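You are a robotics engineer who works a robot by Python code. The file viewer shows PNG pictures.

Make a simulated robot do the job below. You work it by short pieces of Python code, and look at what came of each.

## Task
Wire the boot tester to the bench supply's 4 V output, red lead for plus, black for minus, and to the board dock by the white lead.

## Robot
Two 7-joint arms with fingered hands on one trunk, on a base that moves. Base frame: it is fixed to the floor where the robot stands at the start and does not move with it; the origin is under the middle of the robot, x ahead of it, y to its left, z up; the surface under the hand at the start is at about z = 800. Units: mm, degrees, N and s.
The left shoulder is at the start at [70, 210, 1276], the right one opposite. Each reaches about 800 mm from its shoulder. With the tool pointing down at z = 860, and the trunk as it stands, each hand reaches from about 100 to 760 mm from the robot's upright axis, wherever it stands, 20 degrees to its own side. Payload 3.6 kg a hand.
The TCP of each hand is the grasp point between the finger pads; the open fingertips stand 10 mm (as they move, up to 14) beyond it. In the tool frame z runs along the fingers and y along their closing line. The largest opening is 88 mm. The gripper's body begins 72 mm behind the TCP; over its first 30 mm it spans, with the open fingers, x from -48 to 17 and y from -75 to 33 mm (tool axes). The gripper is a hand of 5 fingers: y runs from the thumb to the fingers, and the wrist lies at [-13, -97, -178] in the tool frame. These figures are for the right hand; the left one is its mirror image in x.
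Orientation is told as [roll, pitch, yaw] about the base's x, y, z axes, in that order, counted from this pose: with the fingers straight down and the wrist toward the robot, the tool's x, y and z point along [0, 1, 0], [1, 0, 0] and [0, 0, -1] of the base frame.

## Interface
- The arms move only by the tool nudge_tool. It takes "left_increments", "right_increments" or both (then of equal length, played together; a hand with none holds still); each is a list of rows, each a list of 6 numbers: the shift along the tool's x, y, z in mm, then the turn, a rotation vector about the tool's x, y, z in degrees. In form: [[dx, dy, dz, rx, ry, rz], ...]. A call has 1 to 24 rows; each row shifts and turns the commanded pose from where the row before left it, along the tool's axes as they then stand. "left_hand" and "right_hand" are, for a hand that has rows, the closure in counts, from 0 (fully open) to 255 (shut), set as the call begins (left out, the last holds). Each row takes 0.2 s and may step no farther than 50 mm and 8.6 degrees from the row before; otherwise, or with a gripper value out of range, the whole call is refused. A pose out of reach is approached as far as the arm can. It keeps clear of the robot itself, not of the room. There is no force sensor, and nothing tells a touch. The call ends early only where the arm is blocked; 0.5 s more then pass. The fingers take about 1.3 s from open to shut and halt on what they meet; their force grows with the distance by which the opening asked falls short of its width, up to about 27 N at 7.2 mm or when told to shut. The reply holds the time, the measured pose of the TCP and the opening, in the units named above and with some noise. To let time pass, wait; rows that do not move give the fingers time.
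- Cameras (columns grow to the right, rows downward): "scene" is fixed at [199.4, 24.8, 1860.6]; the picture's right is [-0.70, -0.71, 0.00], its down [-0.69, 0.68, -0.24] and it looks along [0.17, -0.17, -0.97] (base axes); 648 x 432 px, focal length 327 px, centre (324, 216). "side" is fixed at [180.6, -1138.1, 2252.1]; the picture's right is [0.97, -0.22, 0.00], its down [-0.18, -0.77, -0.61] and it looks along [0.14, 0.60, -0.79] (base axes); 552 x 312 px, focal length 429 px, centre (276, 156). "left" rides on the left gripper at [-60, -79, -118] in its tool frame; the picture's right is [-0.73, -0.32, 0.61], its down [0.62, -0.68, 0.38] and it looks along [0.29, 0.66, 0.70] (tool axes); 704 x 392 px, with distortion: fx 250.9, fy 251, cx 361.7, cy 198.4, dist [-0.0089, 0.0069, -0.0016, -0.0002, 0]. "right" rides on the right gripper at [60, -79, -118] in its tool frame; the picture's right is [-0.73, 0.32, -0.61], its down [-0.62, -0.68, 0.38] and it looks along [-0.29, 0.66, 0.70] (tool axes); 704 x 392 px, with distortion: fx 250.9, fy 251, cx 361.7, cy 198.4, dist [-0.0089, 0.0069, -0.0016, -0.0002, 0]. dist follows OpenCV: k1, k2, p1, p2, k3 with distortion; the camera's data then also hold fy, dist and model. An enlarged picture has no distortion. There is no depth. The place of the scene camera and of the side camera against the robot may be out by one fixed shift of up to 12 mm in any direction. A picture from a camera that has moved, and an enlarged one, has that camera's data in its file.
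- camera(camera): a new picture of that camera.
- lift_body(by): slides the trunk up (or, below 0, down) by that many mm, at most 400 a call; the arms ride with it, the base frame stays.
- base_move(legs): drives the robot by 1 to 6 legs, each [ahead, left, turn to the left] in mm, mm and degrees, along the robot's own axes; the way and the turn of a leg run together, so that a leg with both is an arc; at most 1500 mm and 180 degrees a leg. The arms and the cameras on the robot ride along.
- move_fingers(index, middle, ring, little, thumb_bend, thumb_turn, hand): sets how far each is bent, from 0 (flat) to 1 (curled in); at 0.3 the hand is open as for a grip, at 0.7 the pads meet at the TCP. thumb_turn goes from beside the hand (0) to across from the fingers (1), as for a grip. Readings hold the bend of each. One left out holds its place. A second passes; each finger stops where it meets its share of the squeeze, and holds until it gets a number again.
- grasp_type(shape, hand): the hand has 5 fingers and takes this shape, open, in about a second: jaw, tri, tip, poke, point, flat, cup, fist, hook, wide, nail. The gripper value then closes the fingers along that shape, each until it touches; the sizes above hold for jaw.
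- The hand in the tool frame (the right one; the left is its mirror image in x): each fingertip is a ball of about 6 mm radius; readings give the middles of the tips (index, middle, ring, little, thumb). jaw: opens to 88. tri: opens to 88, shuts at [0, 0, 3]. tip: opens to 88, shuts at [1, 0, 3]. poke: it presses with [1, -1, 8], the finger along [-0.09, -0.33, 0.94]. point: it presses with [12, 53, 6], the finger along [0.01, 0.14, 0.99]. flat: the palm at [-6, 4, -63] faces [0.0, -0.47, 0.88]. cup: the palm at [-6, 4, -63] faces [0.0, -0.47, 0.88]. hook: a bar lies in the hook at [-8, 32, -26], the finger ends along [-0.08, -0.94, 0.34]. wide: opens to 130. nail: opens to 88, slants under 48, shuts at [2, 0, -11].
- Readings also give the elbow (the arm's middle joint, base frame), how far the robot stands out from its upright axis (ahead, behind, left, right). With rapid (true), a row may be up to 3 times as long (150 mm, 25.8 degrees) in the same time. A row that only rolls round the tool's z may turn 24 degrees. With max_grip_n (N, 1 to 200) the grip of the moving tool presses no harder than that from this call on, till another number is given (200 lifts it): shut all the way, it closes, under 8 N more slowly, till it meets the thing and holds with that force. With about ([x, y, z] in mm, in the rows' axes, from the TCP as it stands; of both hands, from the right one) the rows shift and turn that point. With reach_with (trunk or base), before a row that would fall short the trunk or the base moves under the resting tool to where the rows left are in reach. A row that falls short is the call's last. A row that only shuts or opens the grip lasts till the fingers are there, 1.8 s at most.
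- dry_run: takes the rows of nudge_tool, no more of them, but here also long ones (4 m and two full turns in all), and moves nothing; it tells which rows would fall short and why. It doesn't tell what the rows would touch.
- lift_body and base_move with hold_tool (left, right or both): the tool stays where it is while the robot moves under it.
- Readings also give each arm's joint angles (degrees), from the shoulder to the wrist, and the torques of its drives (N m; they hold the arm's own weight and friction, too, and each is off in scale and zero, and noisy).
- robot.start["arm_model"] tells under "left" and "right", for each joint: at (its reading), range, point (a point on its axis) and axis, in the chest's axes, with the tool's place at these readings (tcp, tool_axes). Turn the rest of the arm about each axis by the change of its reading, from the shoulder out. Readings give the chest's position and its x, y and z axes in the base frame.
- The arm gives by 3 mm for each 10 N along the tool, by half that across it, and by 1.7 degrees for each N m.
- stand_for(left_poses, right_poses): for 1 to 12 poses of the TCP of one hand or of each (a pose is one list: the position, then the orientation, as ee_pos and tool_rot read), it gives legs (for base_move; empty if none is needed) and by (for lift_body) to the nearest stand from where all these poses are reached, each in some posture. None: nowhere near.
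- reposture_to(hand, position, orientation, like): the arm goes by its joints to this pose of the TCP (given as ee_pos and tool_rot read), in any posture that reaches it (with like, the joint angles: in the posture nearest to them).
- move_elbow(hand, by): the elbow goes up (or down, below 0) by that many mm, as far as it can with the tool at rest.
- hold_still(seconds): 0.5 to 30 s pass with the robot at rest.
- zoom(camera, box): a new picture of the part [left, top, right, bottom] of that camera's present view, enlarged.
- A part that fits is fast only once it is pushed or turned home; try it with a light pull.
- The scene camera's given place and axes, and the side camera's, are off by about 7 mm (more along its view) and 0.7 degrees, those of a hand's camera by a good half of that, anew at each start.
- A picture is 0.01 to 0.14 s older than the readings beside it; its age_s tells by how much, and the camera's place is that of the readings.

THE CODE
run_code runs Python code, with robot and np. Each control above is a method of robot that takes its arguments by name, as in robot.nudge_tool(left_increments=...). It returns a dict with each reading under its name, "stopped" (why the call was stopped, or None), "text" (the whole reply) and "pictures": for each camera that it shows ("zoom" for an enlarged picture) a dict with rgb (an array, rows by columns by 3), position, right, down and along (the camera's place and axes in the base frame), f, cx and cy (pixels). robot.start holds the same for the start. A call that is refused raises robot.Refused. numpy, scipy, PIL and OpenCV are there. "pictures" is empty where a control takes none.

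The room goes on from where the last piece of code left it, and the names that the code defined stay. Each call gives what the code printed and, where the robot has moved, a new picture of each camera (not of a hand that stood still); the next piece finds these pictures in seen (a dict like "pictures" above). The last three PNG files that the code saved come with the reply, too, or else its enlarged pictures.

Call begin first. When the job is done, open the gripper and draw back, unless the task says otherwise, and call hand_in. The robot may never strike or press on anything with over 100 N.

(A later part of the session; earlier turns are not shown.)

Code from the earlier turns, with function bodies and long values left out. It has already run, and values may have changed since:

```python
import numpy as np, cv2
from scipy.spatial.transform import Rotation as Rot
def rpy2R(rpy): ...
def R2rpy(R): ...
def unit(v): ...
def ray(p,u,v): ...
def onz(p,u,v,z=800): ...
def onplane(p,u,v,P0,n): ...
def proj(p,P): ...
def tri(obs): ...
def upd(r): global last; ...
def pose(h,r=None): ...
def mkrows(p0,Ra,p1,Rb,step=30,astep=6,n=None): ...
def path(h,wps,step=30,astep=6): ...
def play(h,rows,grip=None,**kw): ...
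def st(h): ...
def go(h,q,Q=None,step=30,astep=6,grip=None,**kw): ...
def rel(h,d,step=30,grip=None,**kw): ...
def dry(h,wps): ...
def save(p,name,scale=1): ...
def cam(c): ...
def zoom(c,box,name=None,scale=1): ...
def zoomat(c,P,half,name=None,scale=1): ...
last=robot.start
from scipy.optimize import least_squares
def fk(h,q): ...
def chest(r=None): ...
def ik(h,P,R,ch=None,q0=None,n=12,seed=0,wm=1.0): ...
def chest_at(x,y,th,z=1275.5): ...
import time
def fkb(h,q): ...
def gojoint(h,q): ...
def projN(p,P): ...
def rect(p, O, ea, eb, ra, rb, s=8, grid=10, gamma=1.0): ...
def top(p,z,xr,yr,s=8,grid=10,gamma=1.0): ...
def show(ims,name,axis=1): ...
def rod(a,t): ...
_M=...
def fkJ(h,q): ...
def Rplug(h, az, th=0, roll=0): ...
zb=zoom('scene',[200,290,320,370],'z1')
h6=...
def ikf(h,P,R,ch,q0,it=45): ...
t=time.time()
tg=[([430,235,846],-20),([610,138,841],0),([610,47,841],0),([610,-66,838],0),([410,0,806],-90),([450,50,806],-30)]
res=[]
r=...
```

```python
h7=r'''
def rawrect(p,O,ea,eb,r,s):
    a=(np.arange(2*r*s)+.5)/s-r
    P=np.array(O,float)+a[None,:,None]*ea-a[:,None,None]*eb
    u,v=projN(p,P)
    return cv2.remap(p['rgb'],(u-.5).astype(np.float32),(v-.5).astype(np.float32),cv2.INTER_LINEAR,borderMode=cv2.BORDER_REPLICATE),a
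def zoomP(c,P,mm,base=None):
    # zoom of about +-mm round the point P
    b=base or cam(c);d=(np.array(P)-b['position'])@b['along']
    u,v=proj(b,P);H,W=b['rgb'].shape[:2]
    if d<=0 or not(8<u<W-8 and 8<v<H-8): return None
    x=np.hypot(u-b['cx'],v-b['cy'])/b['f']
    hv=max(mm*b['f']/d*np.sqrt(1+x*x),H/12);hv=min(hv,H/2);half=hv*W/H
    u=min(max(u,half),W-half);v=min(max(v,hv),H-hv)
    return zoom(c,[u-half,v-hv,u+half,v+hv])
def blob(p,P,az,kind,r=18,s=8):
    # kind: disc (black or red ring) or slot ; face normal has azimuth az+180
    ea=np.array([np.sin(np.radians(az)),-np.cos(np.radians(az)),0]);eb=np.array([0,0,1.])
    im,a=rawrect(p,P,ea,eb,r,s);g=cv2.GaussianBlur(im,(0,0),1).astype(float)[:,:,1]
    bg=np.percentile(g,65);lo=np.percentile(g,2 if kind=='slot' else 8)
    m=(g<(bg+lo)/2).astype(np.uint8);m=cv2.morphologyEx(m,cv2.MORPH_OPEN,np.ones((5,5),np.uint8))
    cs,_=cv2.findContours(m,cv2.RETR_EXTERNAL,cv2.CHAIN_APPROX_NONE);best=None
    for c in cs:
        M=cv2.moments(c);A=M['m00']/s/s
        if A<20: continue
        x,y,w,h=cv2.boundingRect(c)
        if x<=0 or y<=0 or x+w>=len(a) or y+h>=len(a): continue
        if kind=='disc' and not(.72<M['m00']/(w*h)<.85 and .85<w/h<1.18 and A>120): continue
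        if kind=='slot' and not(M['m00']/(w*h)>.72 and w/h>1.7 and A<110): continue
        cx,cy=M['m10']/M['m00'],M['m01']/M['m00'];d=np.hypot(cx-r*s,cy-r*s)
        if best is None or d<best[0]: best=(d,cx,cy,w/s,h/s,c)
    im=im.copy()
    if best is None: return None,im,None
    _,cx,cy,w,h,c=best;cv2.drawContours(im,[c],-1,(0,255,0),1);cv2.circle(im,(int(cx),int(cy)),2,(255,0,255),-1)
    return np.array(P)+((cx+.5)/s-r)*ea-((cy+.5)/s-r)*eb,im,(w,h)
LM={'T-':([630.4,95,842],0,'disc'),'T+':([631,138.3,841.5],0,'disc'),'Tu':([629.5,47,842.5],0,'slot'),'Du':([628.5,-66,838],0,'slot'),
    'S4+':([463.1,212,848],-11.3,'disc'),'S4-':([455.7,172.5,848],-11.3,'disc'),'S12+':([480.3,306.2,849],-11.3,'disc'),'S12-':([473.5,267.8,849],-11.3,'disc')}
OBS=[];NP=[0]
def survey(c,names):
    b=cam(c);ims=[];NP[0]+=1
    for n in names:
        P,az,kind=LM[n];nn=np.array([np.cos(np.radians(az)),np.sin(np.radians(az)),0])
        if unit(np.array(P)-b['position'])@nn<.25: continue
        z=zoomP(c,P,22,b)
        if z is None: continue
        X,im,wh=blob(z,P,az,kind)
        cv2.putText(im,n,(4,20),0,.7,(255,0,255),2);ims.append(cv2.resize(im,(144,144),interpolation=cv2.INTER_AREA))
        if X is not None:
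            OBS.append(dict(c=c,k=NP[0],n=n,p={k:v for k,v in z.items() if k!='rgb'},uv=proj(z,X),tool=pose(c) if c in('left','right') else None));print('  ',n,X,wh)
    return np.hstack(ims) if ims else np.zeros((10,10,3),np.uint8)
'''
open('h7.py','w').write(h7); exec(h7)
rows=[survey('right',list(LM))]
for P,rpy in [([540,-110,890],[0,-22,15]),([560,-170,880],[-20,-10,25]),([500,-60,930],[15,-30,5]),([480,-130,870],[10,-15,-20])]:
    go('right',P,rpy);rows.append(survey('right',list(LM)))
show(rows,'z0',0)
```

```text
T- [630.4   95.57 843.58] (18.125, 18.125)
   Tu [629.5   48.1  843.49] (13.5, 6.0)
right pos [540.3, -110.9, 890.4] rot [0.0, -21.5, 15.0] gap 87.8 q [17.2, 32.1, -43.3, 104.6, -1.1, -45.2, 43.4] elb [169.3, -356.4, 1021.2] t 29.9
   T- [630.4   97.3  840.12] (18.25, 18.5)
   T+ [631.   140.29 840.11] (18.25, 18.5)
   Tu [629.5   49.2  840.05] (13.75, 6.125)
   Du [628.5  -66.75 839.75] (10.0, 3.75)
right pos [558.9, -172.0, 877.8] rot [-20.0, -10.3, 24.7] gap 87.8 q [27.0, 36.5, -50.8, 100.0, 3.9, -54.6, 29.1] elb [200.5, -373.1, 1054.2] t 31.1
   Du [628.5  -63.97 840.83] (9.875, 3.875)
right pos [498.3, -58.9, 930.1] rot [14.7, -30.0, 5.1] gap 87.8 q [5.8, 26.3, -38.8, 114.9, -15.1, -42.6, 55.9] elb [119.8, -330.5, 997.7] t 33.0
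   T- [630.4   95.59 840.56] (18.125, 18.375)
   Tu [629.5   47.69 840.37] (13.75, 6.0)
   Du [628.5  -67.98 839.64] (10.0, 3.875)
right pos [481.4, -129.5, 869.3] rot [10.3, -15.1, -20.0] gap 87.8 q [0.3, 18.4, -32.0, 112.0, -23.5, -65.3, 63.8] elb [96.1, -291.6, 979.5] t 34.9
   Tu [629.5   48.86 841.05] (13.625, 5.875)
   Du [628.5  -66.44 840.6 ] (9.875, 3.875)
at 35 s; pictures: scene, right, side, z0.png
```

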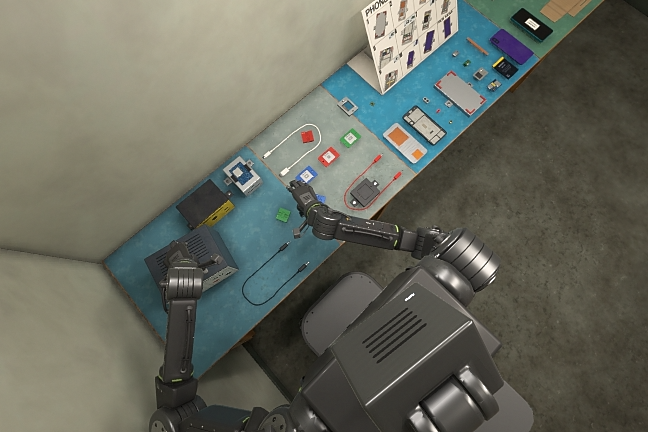

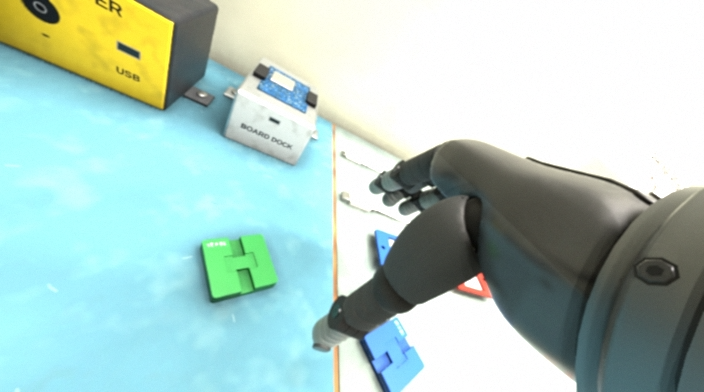

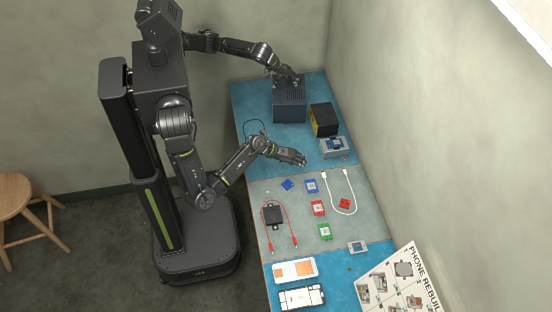

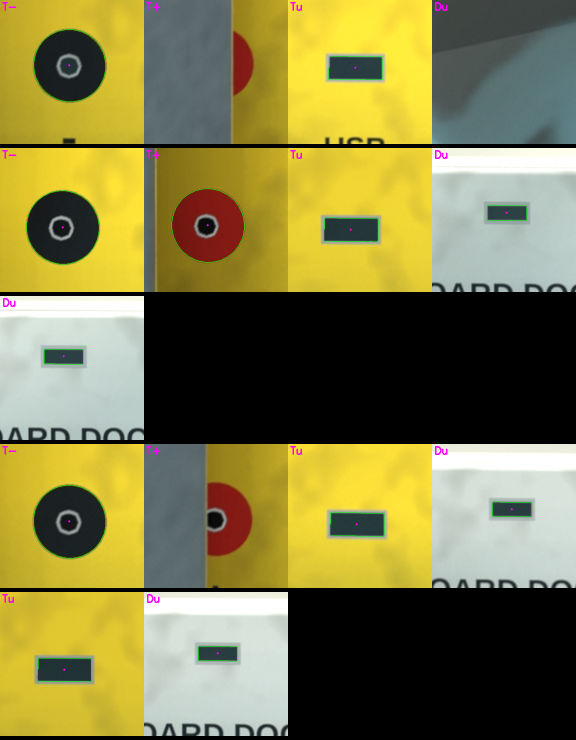

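```python
def settle(t=0.6): return upd(robot.hold_still(seconds=t))
OBS.clear()
LM['T-']=([630.4,96,841],0,'disc');LM['Du']=([628.5,-66.5,840.5],0,'slot')
settle();rows=[survey('right',list(LM))]
for P,rpy in [([540,-110,890],[0,-22,15]),([560,-90,900],[-15,-15,5]),([590,-110,900],[-10,-10,35]),([500,-60,930],[15,-30,5]),([540,-30,880],[0,-10,-5]),([450,-20,900],[0,-25,0]),([390,110,900],[0,-15,25]),([380,100,920],[10,-25,10]),([400,60,900],[-10,-15,45])]:
    go('right',P,rpy);settle();rows.append(survey('right',list(LM)))
show(rows,'z0',0)
```

```text
Tu [629.5  49.2 841.8] (13.75, 6.0)
   Du [628.5  -66.92 841.47] (10.0, 3.875)
right pos [538.8, -111.3, 887.5] rot [-0.1, -21.8, 15.0] gap 87.8 q [15.5, 31.1, -41.5, 104.5, -1.5, -44.4, 41.6] elb [164.1, -349.6, 1021.9] t 37.2
   T- [630.4   96.98 841.32] (18.125, 18.375)
   T+ [631.   139.74 841.36] (18.125, 18.375)
   Tu [629.5   49.25 841.25] (13.625, 6.0)
   Du [628.5  -66.08 840.95] (9.875, 3.875)
right pos [560.8, -88.2, 901.7] rot [-15.0, -14.9, 4.9] gap 87.8 q [24.0, 15.5, -45.7, 97.3, -17.1, -72.8, 41.3] elb [212.9, -272.0, 1007.9] t 39.1
   Tu [629.5   48.65 839.52] (13.75, 6.0)
   Du [628.5  -67.83 839.07] (10.125, 4.0)
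right pos [590.8, -112.0, 899.7] rot [-9.8, -9.8, 34.9] gap 87.8 q [34.0, 30.2, -48.2, 91.2, 27.7, -48.9, 9.3] elb [241.2, -346.1, 1055.8] t 41.5
   T- [630.4   98.89 840.14] (18.125, 18.5)
   Tu [629.5   50.87 840.01] (13.625, 6.125)
   Du [628.5  -65.23 839.26] (10.0, 4.0)
right pos [499.7, -59.1, 929.3] rot [15.2, -30.2, 5.2] gap 87.8 q [0.5, 19.5, -30.7, 114.9, -9.7, -40.2, 42.5] elb [97.2, -299.1, 979.6] t 44.1
   T- [630.4   93.69 841.08] (18.125, 18.25)
   Tu [629.5   45.91 841.08] (13.625, 6.0)
   Du [628.5  -69.25 840.87] (10.0, 3.75)
right pos [540.0, -30.0, 879.8] rot [-0.3, -10.0, -4.8] gap 87.8 q [18.4, 4.4, -39.5, 93.6, -18.7, -71.8, 47.2] elb [187.4, -216.7, 992.4] t 46.3
   T- [630.4   94.37 843.35] (18.25, 18.375)
   Tu [629.5   46.31 843.27] (13.75, 6.0)
   Du [628.5  -69.75 842.87] (10.125, 3.75)
right pos [450.1, -19.1, 900.3] rot [0.2, -25.0, -0.4] gap 87.8 q [2.2, 12.3, -48.4, 113.2, -39.2, -66.0, 56.2] elb [101.0, -253.3, 972.6] t 48.3
   T- [630.4   92.97 841.  ] (18.125, 18.25)
   Tu [629.5   45.28 841.11] (13.625, 6.0)
   Du [628.5  -69.64 840.88] (10.0, 3.75)
right pos [390.1, 110.2, 901.0] rot [-0.3, -14.9, 25.1] gap 87.8 q [9.5, 4.9, -59.8, 110.2, -20.5, -68.6, 38.5] elb [135.8, -209.1, 975.3] t 50.7
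   Du [628.5  -68.83 843.55] (9.875, 3.75)
   S4+ [463.25 212.77 848.84] (17.375, 17.5)
   S4- [455.81 173.06 848.3 ] (17.5, 17.625)
   S12+ [480.55 307.47 850.51] (17.125, 17.25)
   S12- [473.72 268.9  849.63] (17.25, 17.5)
right pos [379.5, 98.6, 921.1] rot [10.3, -24.4, 10.1] gap 87.8 q [-0.7, 5.9, -58.2, 114.9, -37.9, -60.8, 54.4] elb [83.9, -218.1, 967.1] t 52.5
   T- [630.4   94.24 842.23] (18.0, 18.0)
   Tu [629.5   46.72 842.25] (13.625, 5.875)
   S4+ [463.68 214.88 846.52] (17.625, 17.625)
   S4- [456.17 174.85 846.03] (17.625, 17.625)
   S12+ [481.15 310.44 848.08] (17.25, 17.375)
   S12- [474.24 271.49 847.29] (17.375, 17.5)
right pos [400.3, 59.0, 902.4] rot [-10.2, -15.5, 45.0] gap 87.8 q [17.5, 20.2, -63.2, 116.8, -5.9, -61.1, 26.5] elb [173.5, -292.3, 996.0] t 54.8
   Du [628.5  -67.57 842.81] (9.875, 3.625)
   S4+ [462.83 210.67 848.42] (17.25, 17.375)
   S4- [455.49 171.44 847.86] (17.375, 17.5)
   S12+ [479.85 303.94 850.05] (16.875, 17.125)
   S12- [473.16 266.12 849.2 ] (17.125, 17.375)
at 55 s; pictures: scene, right, side, z0.png
```

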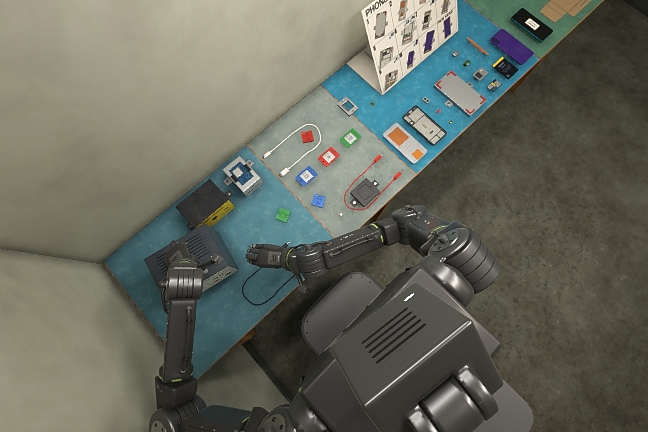

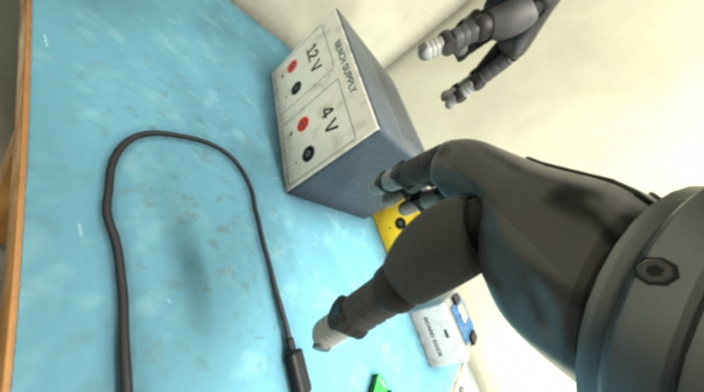

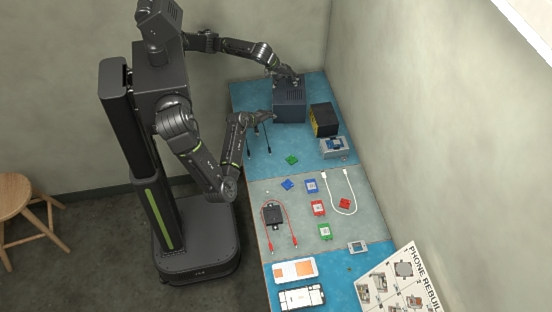

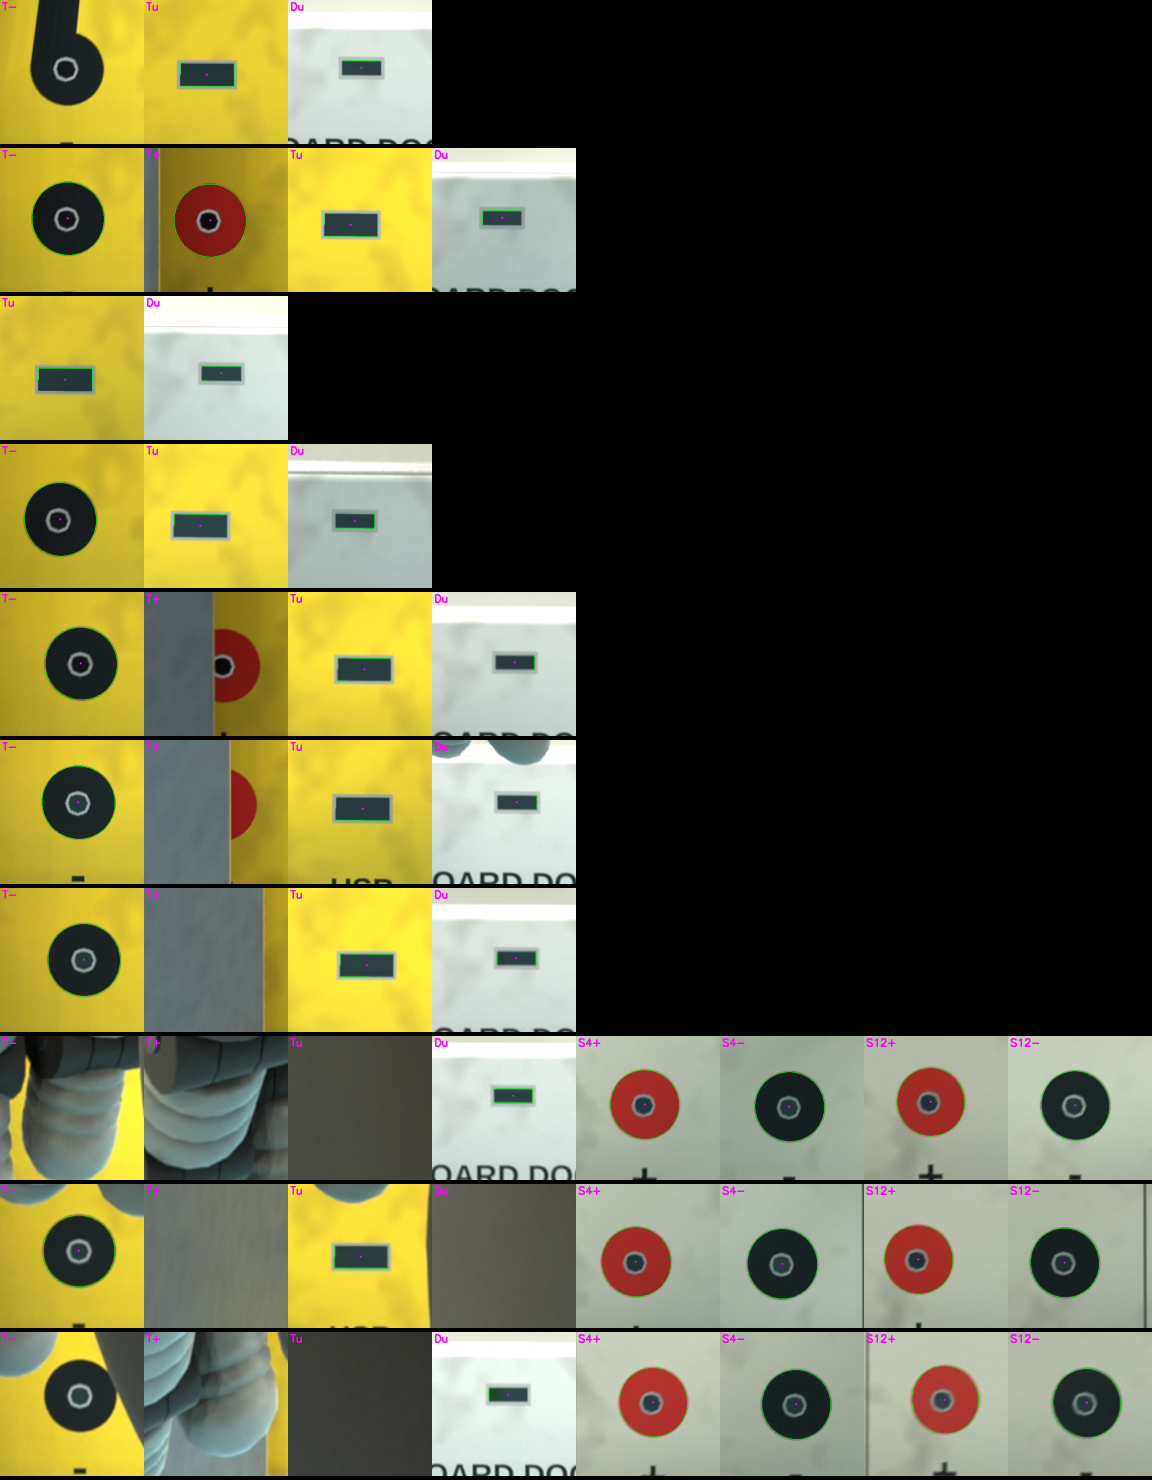

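```python
h8=r'''
def camR(p): 
    M=np.array([p['right'],p['down'],p['along']]).T;U,_,Vt=np.linalg.svd(M);return U@Vt
def withpose(p,pos,R):
    q=dict(p);q['position']=pos;q['right'],q['down'],q['along']=R.T;return q
def corr(p,x):
    R=camR(p);return withpose(p,p['position']+R@x[:3],R@Rot.from_rotvec(x[3:6],degrees=True).as_matrix())
NOM={'right':(np.array([60,-79,-118.]),camR(dict(right=[-.7253,.3217,-.6086],down=[-.6239,-.6815,.3824],along=[-.291,.658,.6946]))),
     'left':(np.array([-60,-79,-118.]),camR(dict(right=[-.7253,-.3217,.6086],down=[.6239,-.6815,.3824],along=[.291,.658,.6946])))}
def fromtool(o):
    P,R=o['tool'];t,Q=NOM[o['c']];return withpose(o['p'],P+R@t,R@Q)
def fit(obs,mode,cams):
    names=sorted({o['n'] for o in obs});nc=6*len(cams)
    def res(x):
        out=[]
        for o in obs:
            i=cams.index(o['c']);p=corr(o['p'] if mode=='cam' or o['tool'] is None else fromtool(o),x[6*i:6*i+6]);X=x[nc+3*names.index(o['n']):][:3]
            out+=list((proj(p,X)-o['uv'])/p['f']*np.linalg.norm(X-p['position']))
        return np.r_[out,[x[6*i+j]*(.15 if j<3 else 1.2) for i in range(len(cams)) for j in range(6)],[(x[nc+3*i]-LM[n][0][0])*.02 for i,n in enumerate(names)]]
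    s=least_squares(res,np.r_[np.zeros(nc),np.concatenate([LM[n][0] for n in names])]);r=s.fun[:2*len(obs)].reshape(-1,2)
    print(mode,'rms',np.sqrt((r**2).mean()),'mount',s.x[:nc])
    L={n:s.x[nc+3*i:][:3] for i,n in enumerate(names)}
    for n in names: print('  ',n,L[n])
    print('   per view',{k:r[[o['k']==k for o in obs]].mean(0).round(1).tolist() for k in sorted({o['k'] for o in obs})})
    return {c:s.x[6*i:6*i+6] for i,c in enumerate(cams)},L
'''
open('h8.py','w').write(h8); exec(h8)
fit(OBS,'cam',['right']);fit(OBS,'tool',['right'])
k0=None
for o in OBS:
    if o['k']!=k0:
        k0=o['k'];P,R=o['tool'];print(k0,R.T@(o['p']['position']-P),Rot.from_matrix(camR(o['p']).T@R@NOM['right'][1]).as_rotvec(degrees=True))
```

```text
cam rms 0.7016302850670127 mount [-5.02  1.2   3.5  -0.11  0.61  0.36]
   Du [622.73 -66.85 841.67]
   S12+ [493.75 317.13 840.05]
   S12- [485.24 276.27 839.69]
   S4+ [472.96 217.67 839.24]
   S4- [464.09 176.42 839.1 ]
   T+ [631.   135.45 840.31]
   T- [628.61  92.35 840.95]
   Tu [626.6   45.49 840.94]
   per view {6: [-0.2, 0.0], 7: [0.2, 0.2], 8: [1.1, -0.4], 9: [0.4, 0.3], 10: [-1.0, 0.2], 11: [-0.5, 1.2], 12: [-0.6, -1.4], 13: [-0.6, -0.6], 14: [1.1, 0.3], 15: [-0.3, 0.2]}
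tool rms 0.4870412008828343 mount [-4.33  0.54  3.29  0.03  0.2   0.25]
   Du [626.19 -65.12 842.23]
   S12+ [487.67 312.63 844.64]
   S12- [480.22 273.24 843.96]
   S4+ [469.56 216.47 842.94]
   S4- [461.91 176.23 842.29]
   T+ [631.   137.52 841.12]
   T- [629.61  94.25 842.  ]
   Tu [628.27  47.32 842.01]
   per view {6: [-0.4, 0.1], 7: [0.7, -0.1], 8: [0.6, -0.3], 9: [0.2, -0.5], 10: [-0.1, 0.6], 11: [-0.6, 0.6], 12: [-0.5, 0.3], 13: [0.3, 0.5], 14: [0.3, -0.8], 15: [-0.6, 0.1]}
6 [  58.63  -81.32 -118.92] [ 0.    0.12 -0.01]
7 [  60.38  -79.63 -117.81] [ 0.12  0.15 -0.06]
8 [  59.77  -81.07 -116.76] [-0.05  0.13  0.06]
9 [  61.41  -80.61 -117.02] [-0.07  0.15 -0.07]
10 [  59.15  -80.42 -119.52] [ 0.13  0.16 -0.05]
11 [  60.3   -81.08 -118.39] [ 0.08 -0.09 -0.02]
12 [  58.75  -81.05 -116.81] [ 0.04  0.12 -0.07]
13 [  59.46  -80.84 -118.27] [-0.05  0.14 -0.08]
14 [  62.07  -80.75 -117.35] [-0.15 -0.03 -0.07]
15 [  60.76  -79.61 -116.35] [ 0.04  0.16 -0.18]
at 55 s; pictures: none, as the robot has not moved
```

```python
MC,L=fit(OBS,'tool',['right'])
for P,rpy in [([535,90,860],[0,-42,70]),([535,192,860],[0,-42,70]),([535,192,860],[0,-42,62])]:
    print(ikf('right',P,rpy2R(rpy),chest(),last['right_joint angles']))
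r=dry('right',[([500,40,900],[0,-42,68]),([537,95,860],[0,-42,68]),([537,192,860],[0,-42,68])])
```

```text
tool rms 0.4870412008828343 mount [-4.33  0.54  3.29  0.03  0.2   0.25]
   Du [626.19 -65.12 842.23]
   S12+ [487.67 312.63 844.64]
   S12- [480.22 273.24 843.96]
   S4+ [469.56 216.47 842.94]
   S4- [461.91 176.23 842.29]
   T+ [631.   137.52 841.12]
   T- [629.61  94.25 842.  ]
   Tu [628.27  47.32 842.01]
   per view {6: [-0.4, 0.1], 7: [0.7, -0.1], 8: [0.6, -0.3], 9: [0.2, -0.5], 10: [-0.1, 0.6], 11: [-0.6, 0.6], 12: [-0.5, 0.3], 13: [0.3, 0.5], 14: [0.3, -0.8], 15: [-0.6, 0.1]}
(np.float64(39.10135791859253), array([ 47.16,  16.1 , -84.61,  58.28,  -0.59,  25.72,  50.08]), array([ 294.39, -266.63, 1071.29]))
(np.float64(20.875952405258175), array([ 49.98,  -2.12, -90.54,  40.87,  10.76,  25.04,  43.19]), array([ 304.29, -168.92, 1078.42]))
(np.float64(23.609468658378052), array([ 46.41,   0.61, -86.47,  49.85,  29.78,  14.7 ,  21.17]), array([ 294.17, -183.61, 1064.67]))
every row is in reach
right fingertips at the last pose, as now bent (base frame): [[547.0, 230.0, 889.0], [561.0, 226.0, 889.0], [573.0, 219.0, 892.0], [580.0, 203.0, 902.0], [524.0, 159.0, 824.0]]
at 55 s; pictures: scene, side
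```

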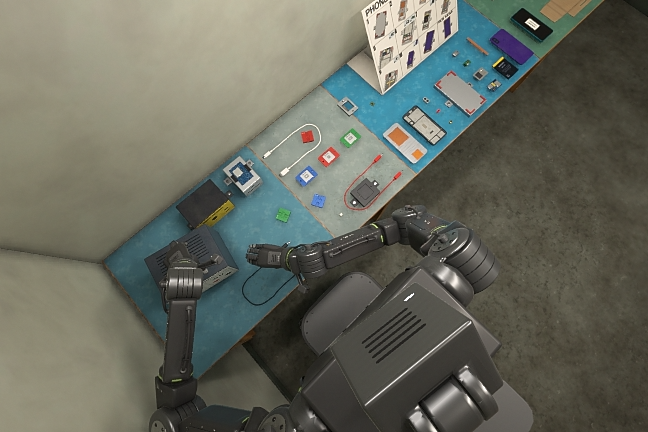

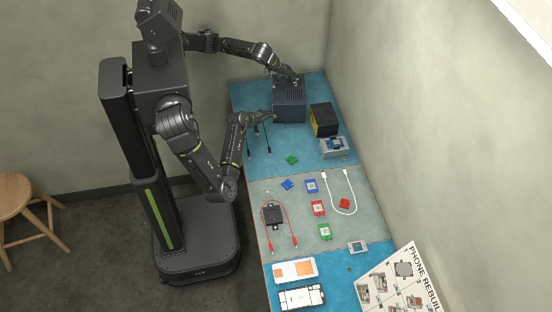

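```python
SUP0={n:L[n].copy() for n in ['S4-','S4+','S12-','S12+']}
for n in L: LM[n]=(list(L[n]),LM[n][1] if n[0]!='S' else -10.7,LM[n][2])
REF_scene=zoom('scene',[130,140,310,320]);REF_side=zoom('side',[255,65,375,133])
go('right',[490,30,900],[0,-42,68],grip=250)
go('right',[538,100,860],[0,-42,68],step=20)
print(last['right_fingertips'])
z=zoom('scene',[130,160,310,300],'z0');z=zoom('side',[245,65,365,150],'z1')
```

```text
right pos [490.8, 30.5, 898.6] rot [-0.2, -41.9, 68.0] gap 36.0 q [52.7, 34.7, -95.1, 86.4, 33.6, 16.6, 22.2] elb [280.7, -361.2, 1111.6] t 57.4
right pos [538.0, 100.5, 860.0] rot [0.1, -41.9, 67.9] gap 1.7 q [54.3, 14.9, -99.6, 59.2, 32.2, 24.6, 29.0] elb [309.7, -262.4, 1090.8] t 59.1
[[4.0, 6.3, 3.1], [-8.8, 6.5, 4.2], [-23.2, 6.8, -0.2], [-35.6, 9.7, -10.2], [0.5, -8.0, 3.0]]
at 59 s; pictures: scene, right, side, z0.png, z1.png
```

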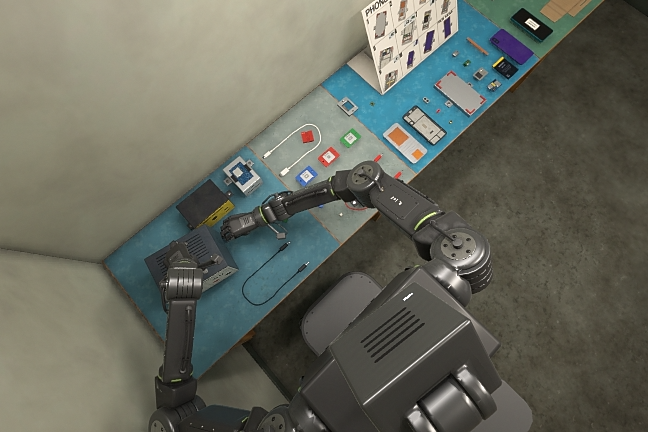

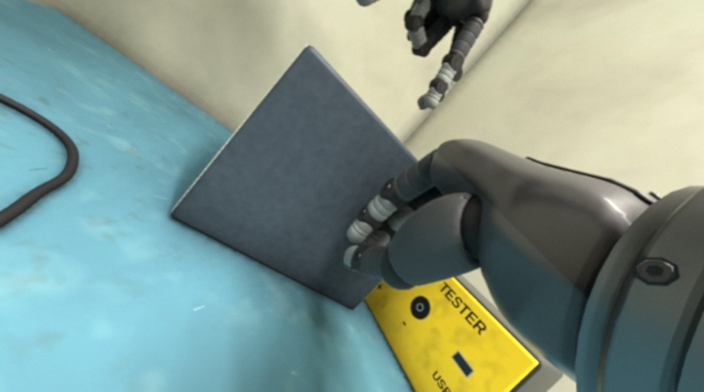

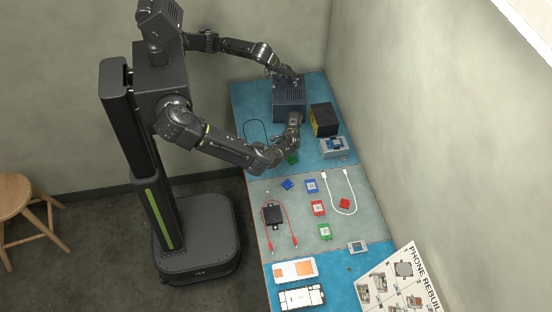

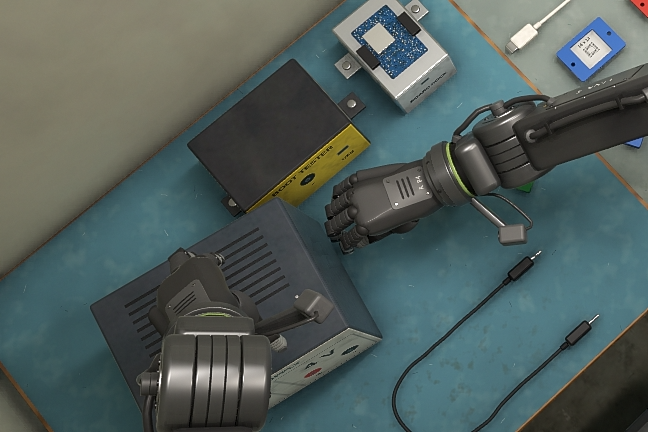

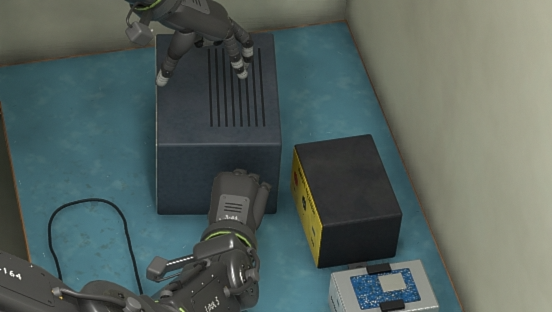

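```python
def calib(p,c,tool=None):
    return corr(fromtool(dict(c=c,p=p,tool=tool or pose(c))),MC[c])
def ccam(c): return calib(cam(c),c)
def tq(h): return np.array(last[h+'_joint torques'])
def force(h,t0):
    c,C=chest();x,Q,pts,J=fkJ(h,np.array(last[h+'_joint angles']));Jv=J[:3]*180/np.pi/1000
    return C@np.linalg.lstsq(Jv.T,tq(h)-t0,rcond=None)[0]
play('right',path('right',[([538,112,860],None)],step=4));t0=tq('right');st('right')
l0=zoom('left',[340,100,640,392])
for i in range(4):
    P,R=pose('right');play('right',[list(R.T@np.array([0,2.,0]))+[0,0,0]]*2)
    print(last['right_ee_pos'],force('right',t0),last['right_fingertips'][:2])
l1=zoom('left',[340,100,640,392])
show([l0,l1],'z0')
```

```text
right pos [538.2, 111.6, 860.3] rot [0.0, -41.8, 67.9] gap 1.6 q [54.0, 13.2, -99.1, 58.0, 32.2, 23.8, 28.7] elb [316.7, -251.4, 1091.3] t 60.0
[538.2, 115.6, 859.5] [-0.73  1.29 -0.19] [[5.4, 6.7, 2.9], [-8.0, 5.3, 3.0]]
[538.8, 116.5, 860.3] [ 2.12  9.64 -5.4 ] [[5.4, 6.7, 2.9], [-9.6, 4.9, 2.7]]
[539.2, 117.4, 860.6] [ 3.12 20.06 -7.33] [[5.6, 5.0, 2.7], [-8.5, 3.8, 1.6]]
[538.0, 119.0, 861.9] [ 10.    33.14 -11.44] [[5.6, 5.0, 2.7], [-8.8, 2.7, 0.9]]
at 64 s; pictures: scene, right, left, side, z0.png
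```

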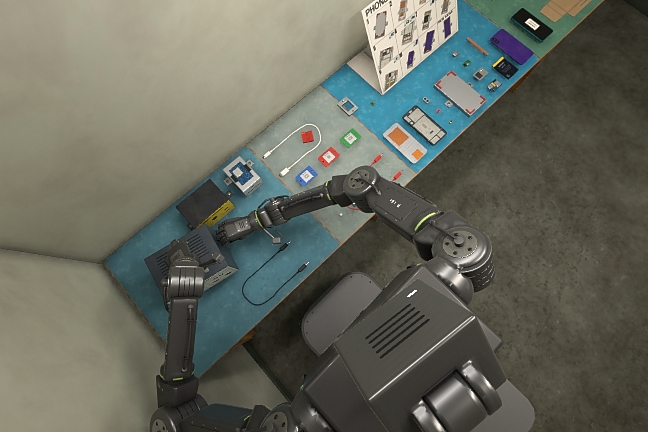

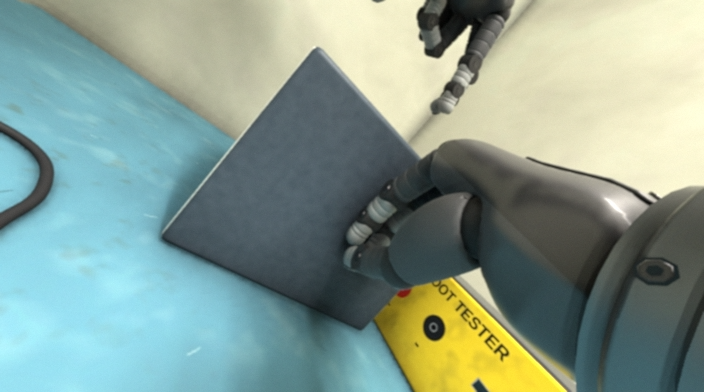

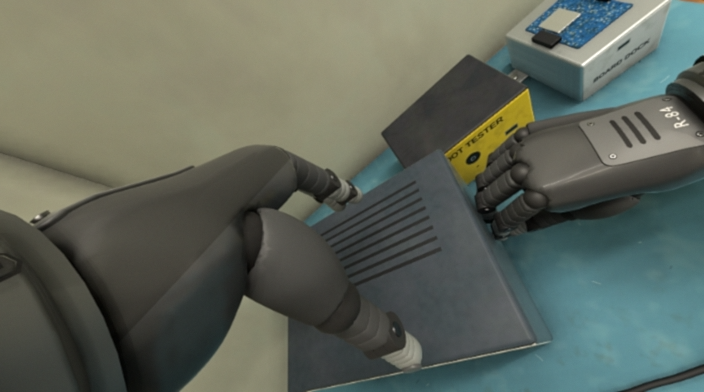

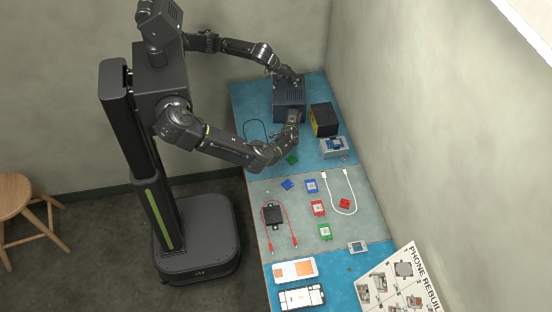

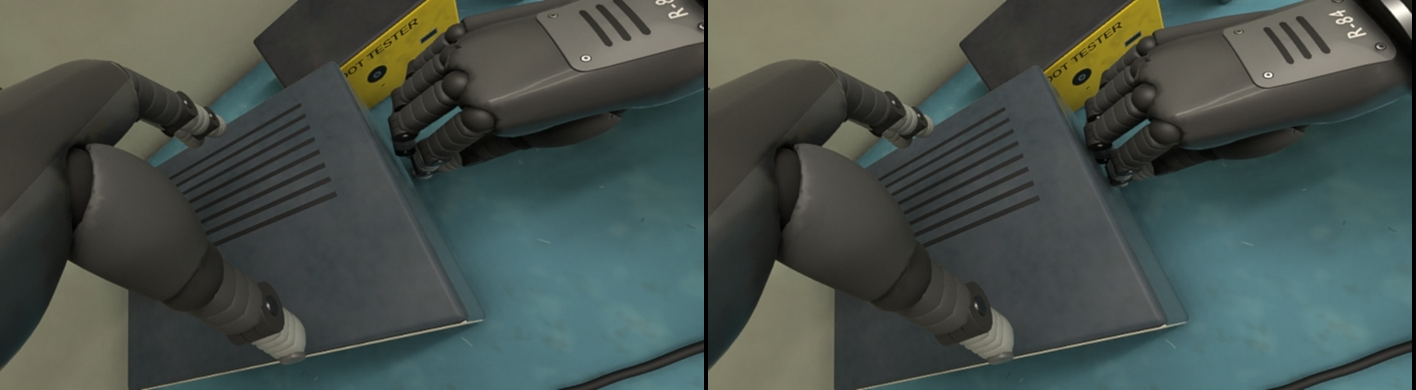

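```python
a=zoom('scene',[130,140,310,320]);b=zoom('side',[255,65,375,133])
def diff(a,b):
    x=cv2.cvtColor(a['rgb'],cv2.COLOR_RGB2GRAY);y=cv2.cvtColor(b['rgb'],cv2.COLOR_RGB2GRAY)
    return np.clip(np.dstack([x,y,y])*1.6,0,255).astype(np.uint8)
show([diff(a,REF_scene),diff(b,REF_side)],'z0')
print(last['right_joint torques'],t0,last['robot x, y, heading'],last['chest position'],last['chest axes'])
```

```text
[9.01, -18.05, 5.8, 6.31, -0.23, 1.32, 0.1] [ 9.47 -2.19  6.63  1.72  0.21  0.48  0.  ] [-0.1, 2.0, -0.2] [4.2, -4.4, 1276.3] [[1.0, -0.0004, -0.0025], [0.0004, 1.0, 0.003], [0.0025, -0.003, 1.0]]
at 64 s; pictures: z0.png
```

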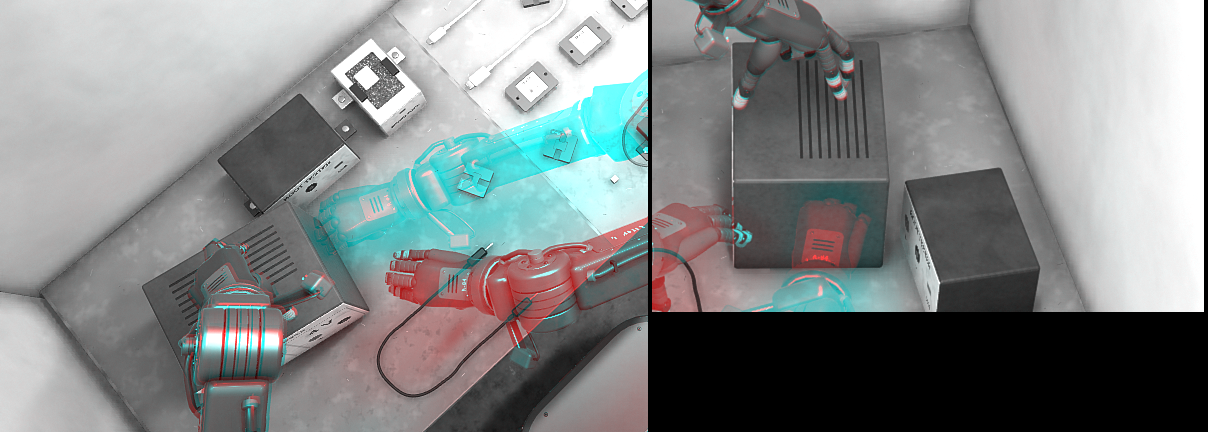

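```python
def supshift():
    b=zoom('side',[255,65,375,133])
    x=cv2.cvtColor(b['rgb'],cv2.COLOR_RGB2GRAY).astype(np.float32);y=cv2.cvtColor(REF_side['rgb'],cv2.COLOR_RGB2GRAY).astype(np.float32)
    T=y[120:190,140:245];m=cv2.matchTemplate(x,T,cv2.TM_CCOEFF_NORMED);_,v,_,l=cv2.minMaxLoc(m);return l[0]-140,l[1]-120,round(v,2)
for i in range(5):
    P,R=pose('right');play('right',[list(R.T@np.array([0,.8,0]))+[0,0,0]]*2)
    F=force('right',t0);s=supshift()
    print(last['right_ee_pos'],F,s,last['right_fingertips'][:2])
    if np.linalg.norm(F)>50 or abs(s[1])>1: break
```

```text
[538.5, 117.7, 860.9] [ 14.54  41.59 -13.45] (0, 0, 0.94) [[5.6, 5.0, 2.7], [-9.0, 4.1, 1.9]]
[539.1, 118.5, 859.7] [ 16.54  46.45 -14.53] (0, -1, 0.94) [[5.5, 5.9, 2.9], [-8.5, 5.6, 2.5]]
at 66 s; pictures: scene, side, 213_zoom.png, 215_zoom.png
```

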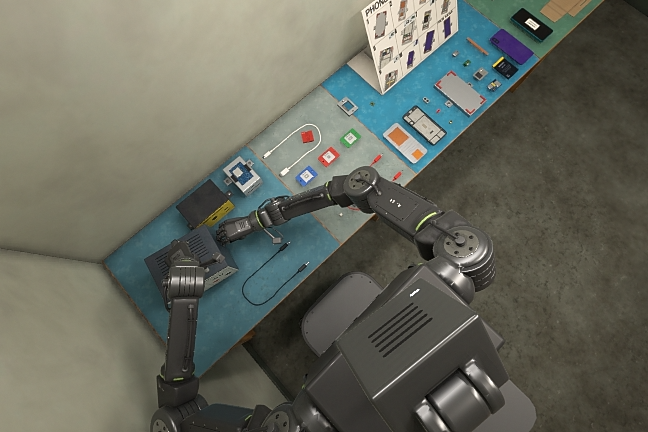

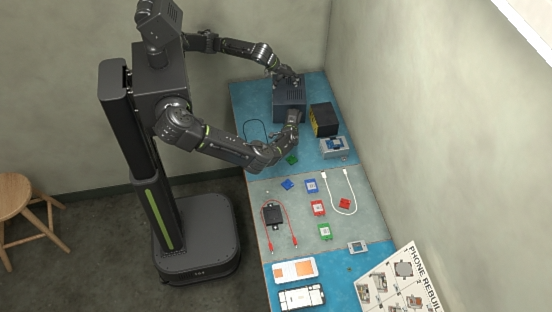

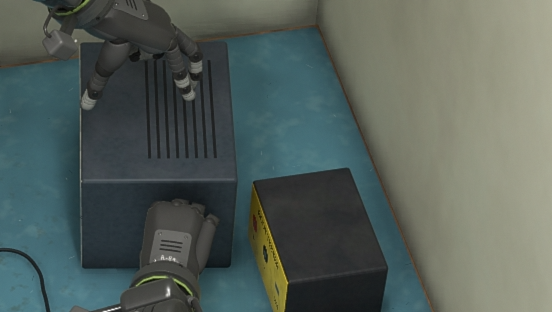

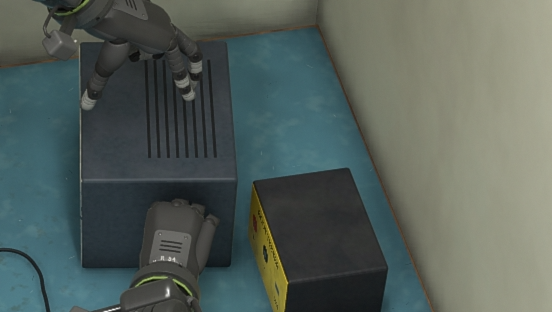

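```python
def subshift(x,y,box):
    x=cv2.cvtColor(x['rgb'],cv2.COLOR_RGB2GRAY).astype(np.float32);y=cv2.cvtColor(y['rgb'],cv2.COLOR_RGB2GRAY).astype(np.float32)
    T=y[box[1]:box[3],box[0]:box[2]];m=cv2.matchTemplate(x,T,cv2.TM_CCOEFF_NORMED);_,v,_,(i,j)=cv2.minMaxLoc(m)
    f=lambda a,b,c:(a-c)/(2*(a-2*b+c))
    return np.array([i-box[0]+f(*m[j,i-1:i+2]),j-box[1]+f(*m[j-1:j+2,i]),v])
b=zoom('side',[255,65,375,133]);print(subshift(b,REF_side,[140,120,245,190]),subshift(b,REF_side,[245,160,400,300]))
for i in range(3):
    P,R=pose('right');play('right',[list(R.T@np.array([0,.8,0]))+[0,0,0]]*2)
    F=force('right',t0);b=zoom('side',[255,65,375,133])
    print(last['right_ee_pos'],F,np.linalg.norm(F),subshift(b,REF_side,[140,120,245,190]))
    if np.linalg.norm(F)>58: break
save(b,'z0')
```

```text
[-0.13 -3.4   0.93] [0.   0.01 1.  ]
[539.5, 122.0, 858.7] [12.92 41.22 -9.54] 44.237986049543075 [-0.17 -3.69  0.93]
[540.4, 121.5, 860.3] [ 16.46  48.32 -15.14] 53.23864629392605 [-0.17 -3.72  0.93]
[540.6, 121.8, 860.5] [ 17.16  50.2  -16.54] 55.57091654112435 [-0.17 -3.73  0.93]
at 69 s; pictures: scene, right, side, z0.png
```

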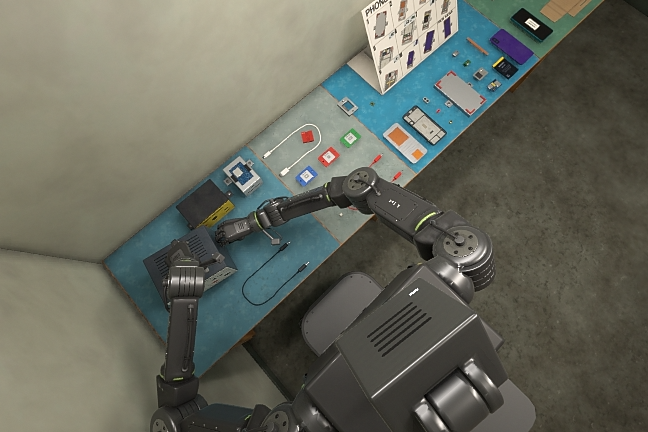

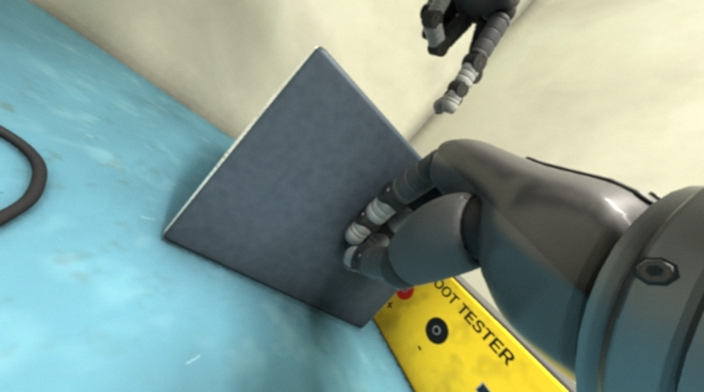

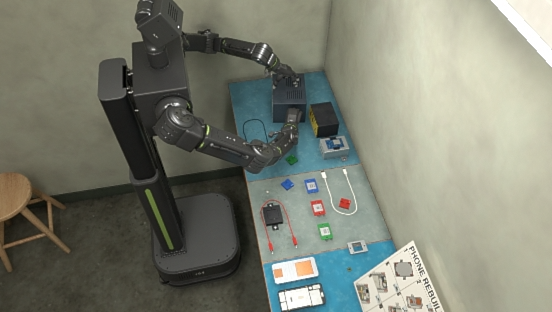

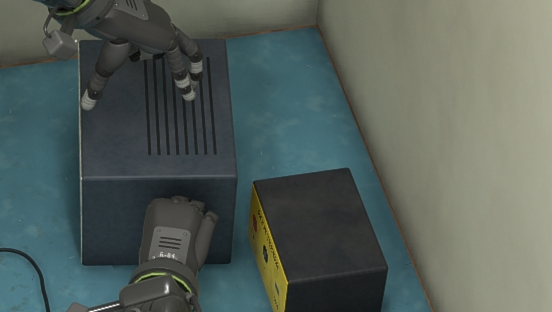

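```python
def nud(h,d,n=1,rv=(0,0,0),**kw):
    P,R=pose(h);return play(h,[[float(x) for x in list(R.T@np.array(d,float)/n)+list(R.T@np.array(rv,float)/n)]]*n,**kw)
nud('right',[-3,0,4],3);print(last['right_ee_pos'],force('right',t0))
for i in range(6):
    nud('right',[0,3,0.3],3)
    F=force('right',t0);b=zoom('side',[255,65,375,133])
    print(last['right_ee_pos'],F,np.linalg.norm(F).round(),subshift(b,REF_side,[140,120,245,190]))
    if np.linalg.norm(F)>62 or last['stopped']: break
save(b,'z0')
```

```text
[535.4, 126.5, 858.8] [10.7  36.9  -3.87]
[535.6, 127.5, 859.4] [14.13 43.47 -8.22] 46.0 [-2.96 -8.02  0.94]
[534.7, 132.3, 862.8] [13.09 39.27 -5.61] 42.0 [ -4.32 -11.23   0.9 ]
[534.7, 134.4, 862.2] [15.77 41.89 -6.01] 45.0 [ -4.52 -12.02   0.89]
[536.5, 135.9, 862.3] [16.85 44.51 -6.8 ] 48.0 [ -4.76 -14.1    0.92]
[538.2, 139.6, 863.2] [16.09 42.81 -5.46] 46.0 [ -5.32 -16.37   0.89]
[536.0, 145.0, 862.6] [14.12 39.6  -4.81] 42.0 [ -6.04 -20.02   0.93]
at 76 s; pictures: scene, right, side, z0.png
```

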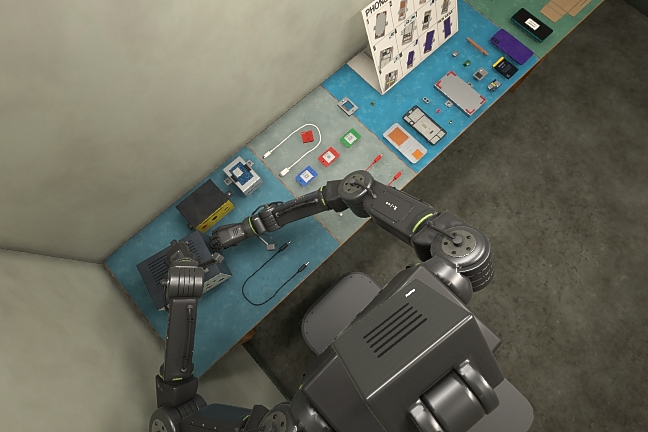

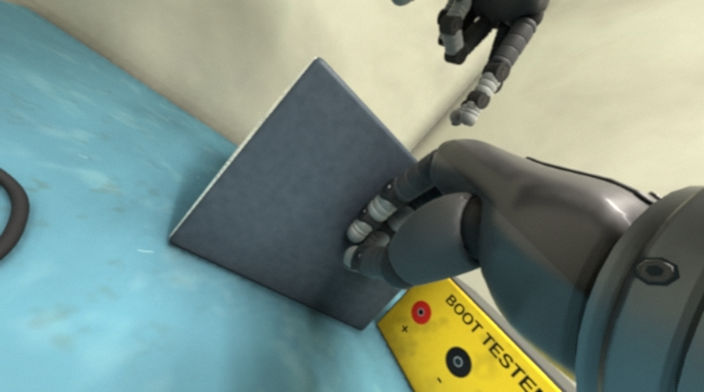

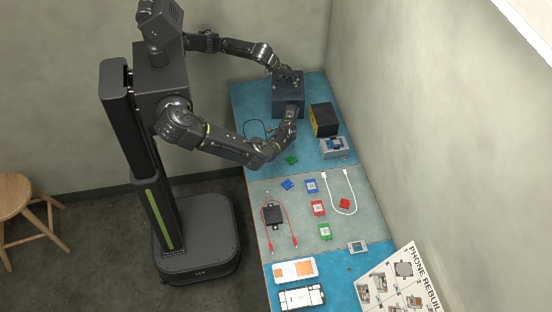

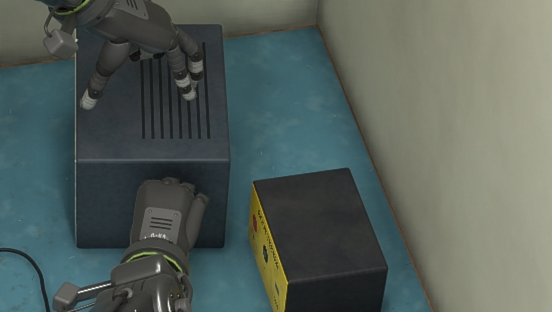

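```python
nud('right',[-2,-28,0],7);st('right');settle()
a=zoom('scene',[130,190,280,320])
show([top(REF_scene,922,[430,660],[100,400],3,20,.6),top(a,922,[430,660],[100,400],3,20,.6)],'z0')
p=ccam('right');show(top(p,801,[420,660],[80,200],5,10,.7),'z1')
```

```text
right pos [531.7, 126.1, 865.5] rot [0.0, -42.0, 68.1] gap 1.5 q [53.2, 12.4, -97.3, 59.5, 31.5, 21.5, 28.0] elb [313.3, -248.8, 1090.7] t 78.3
at 79 s; pictures: scene, right, side, z0.png, z1.png
```

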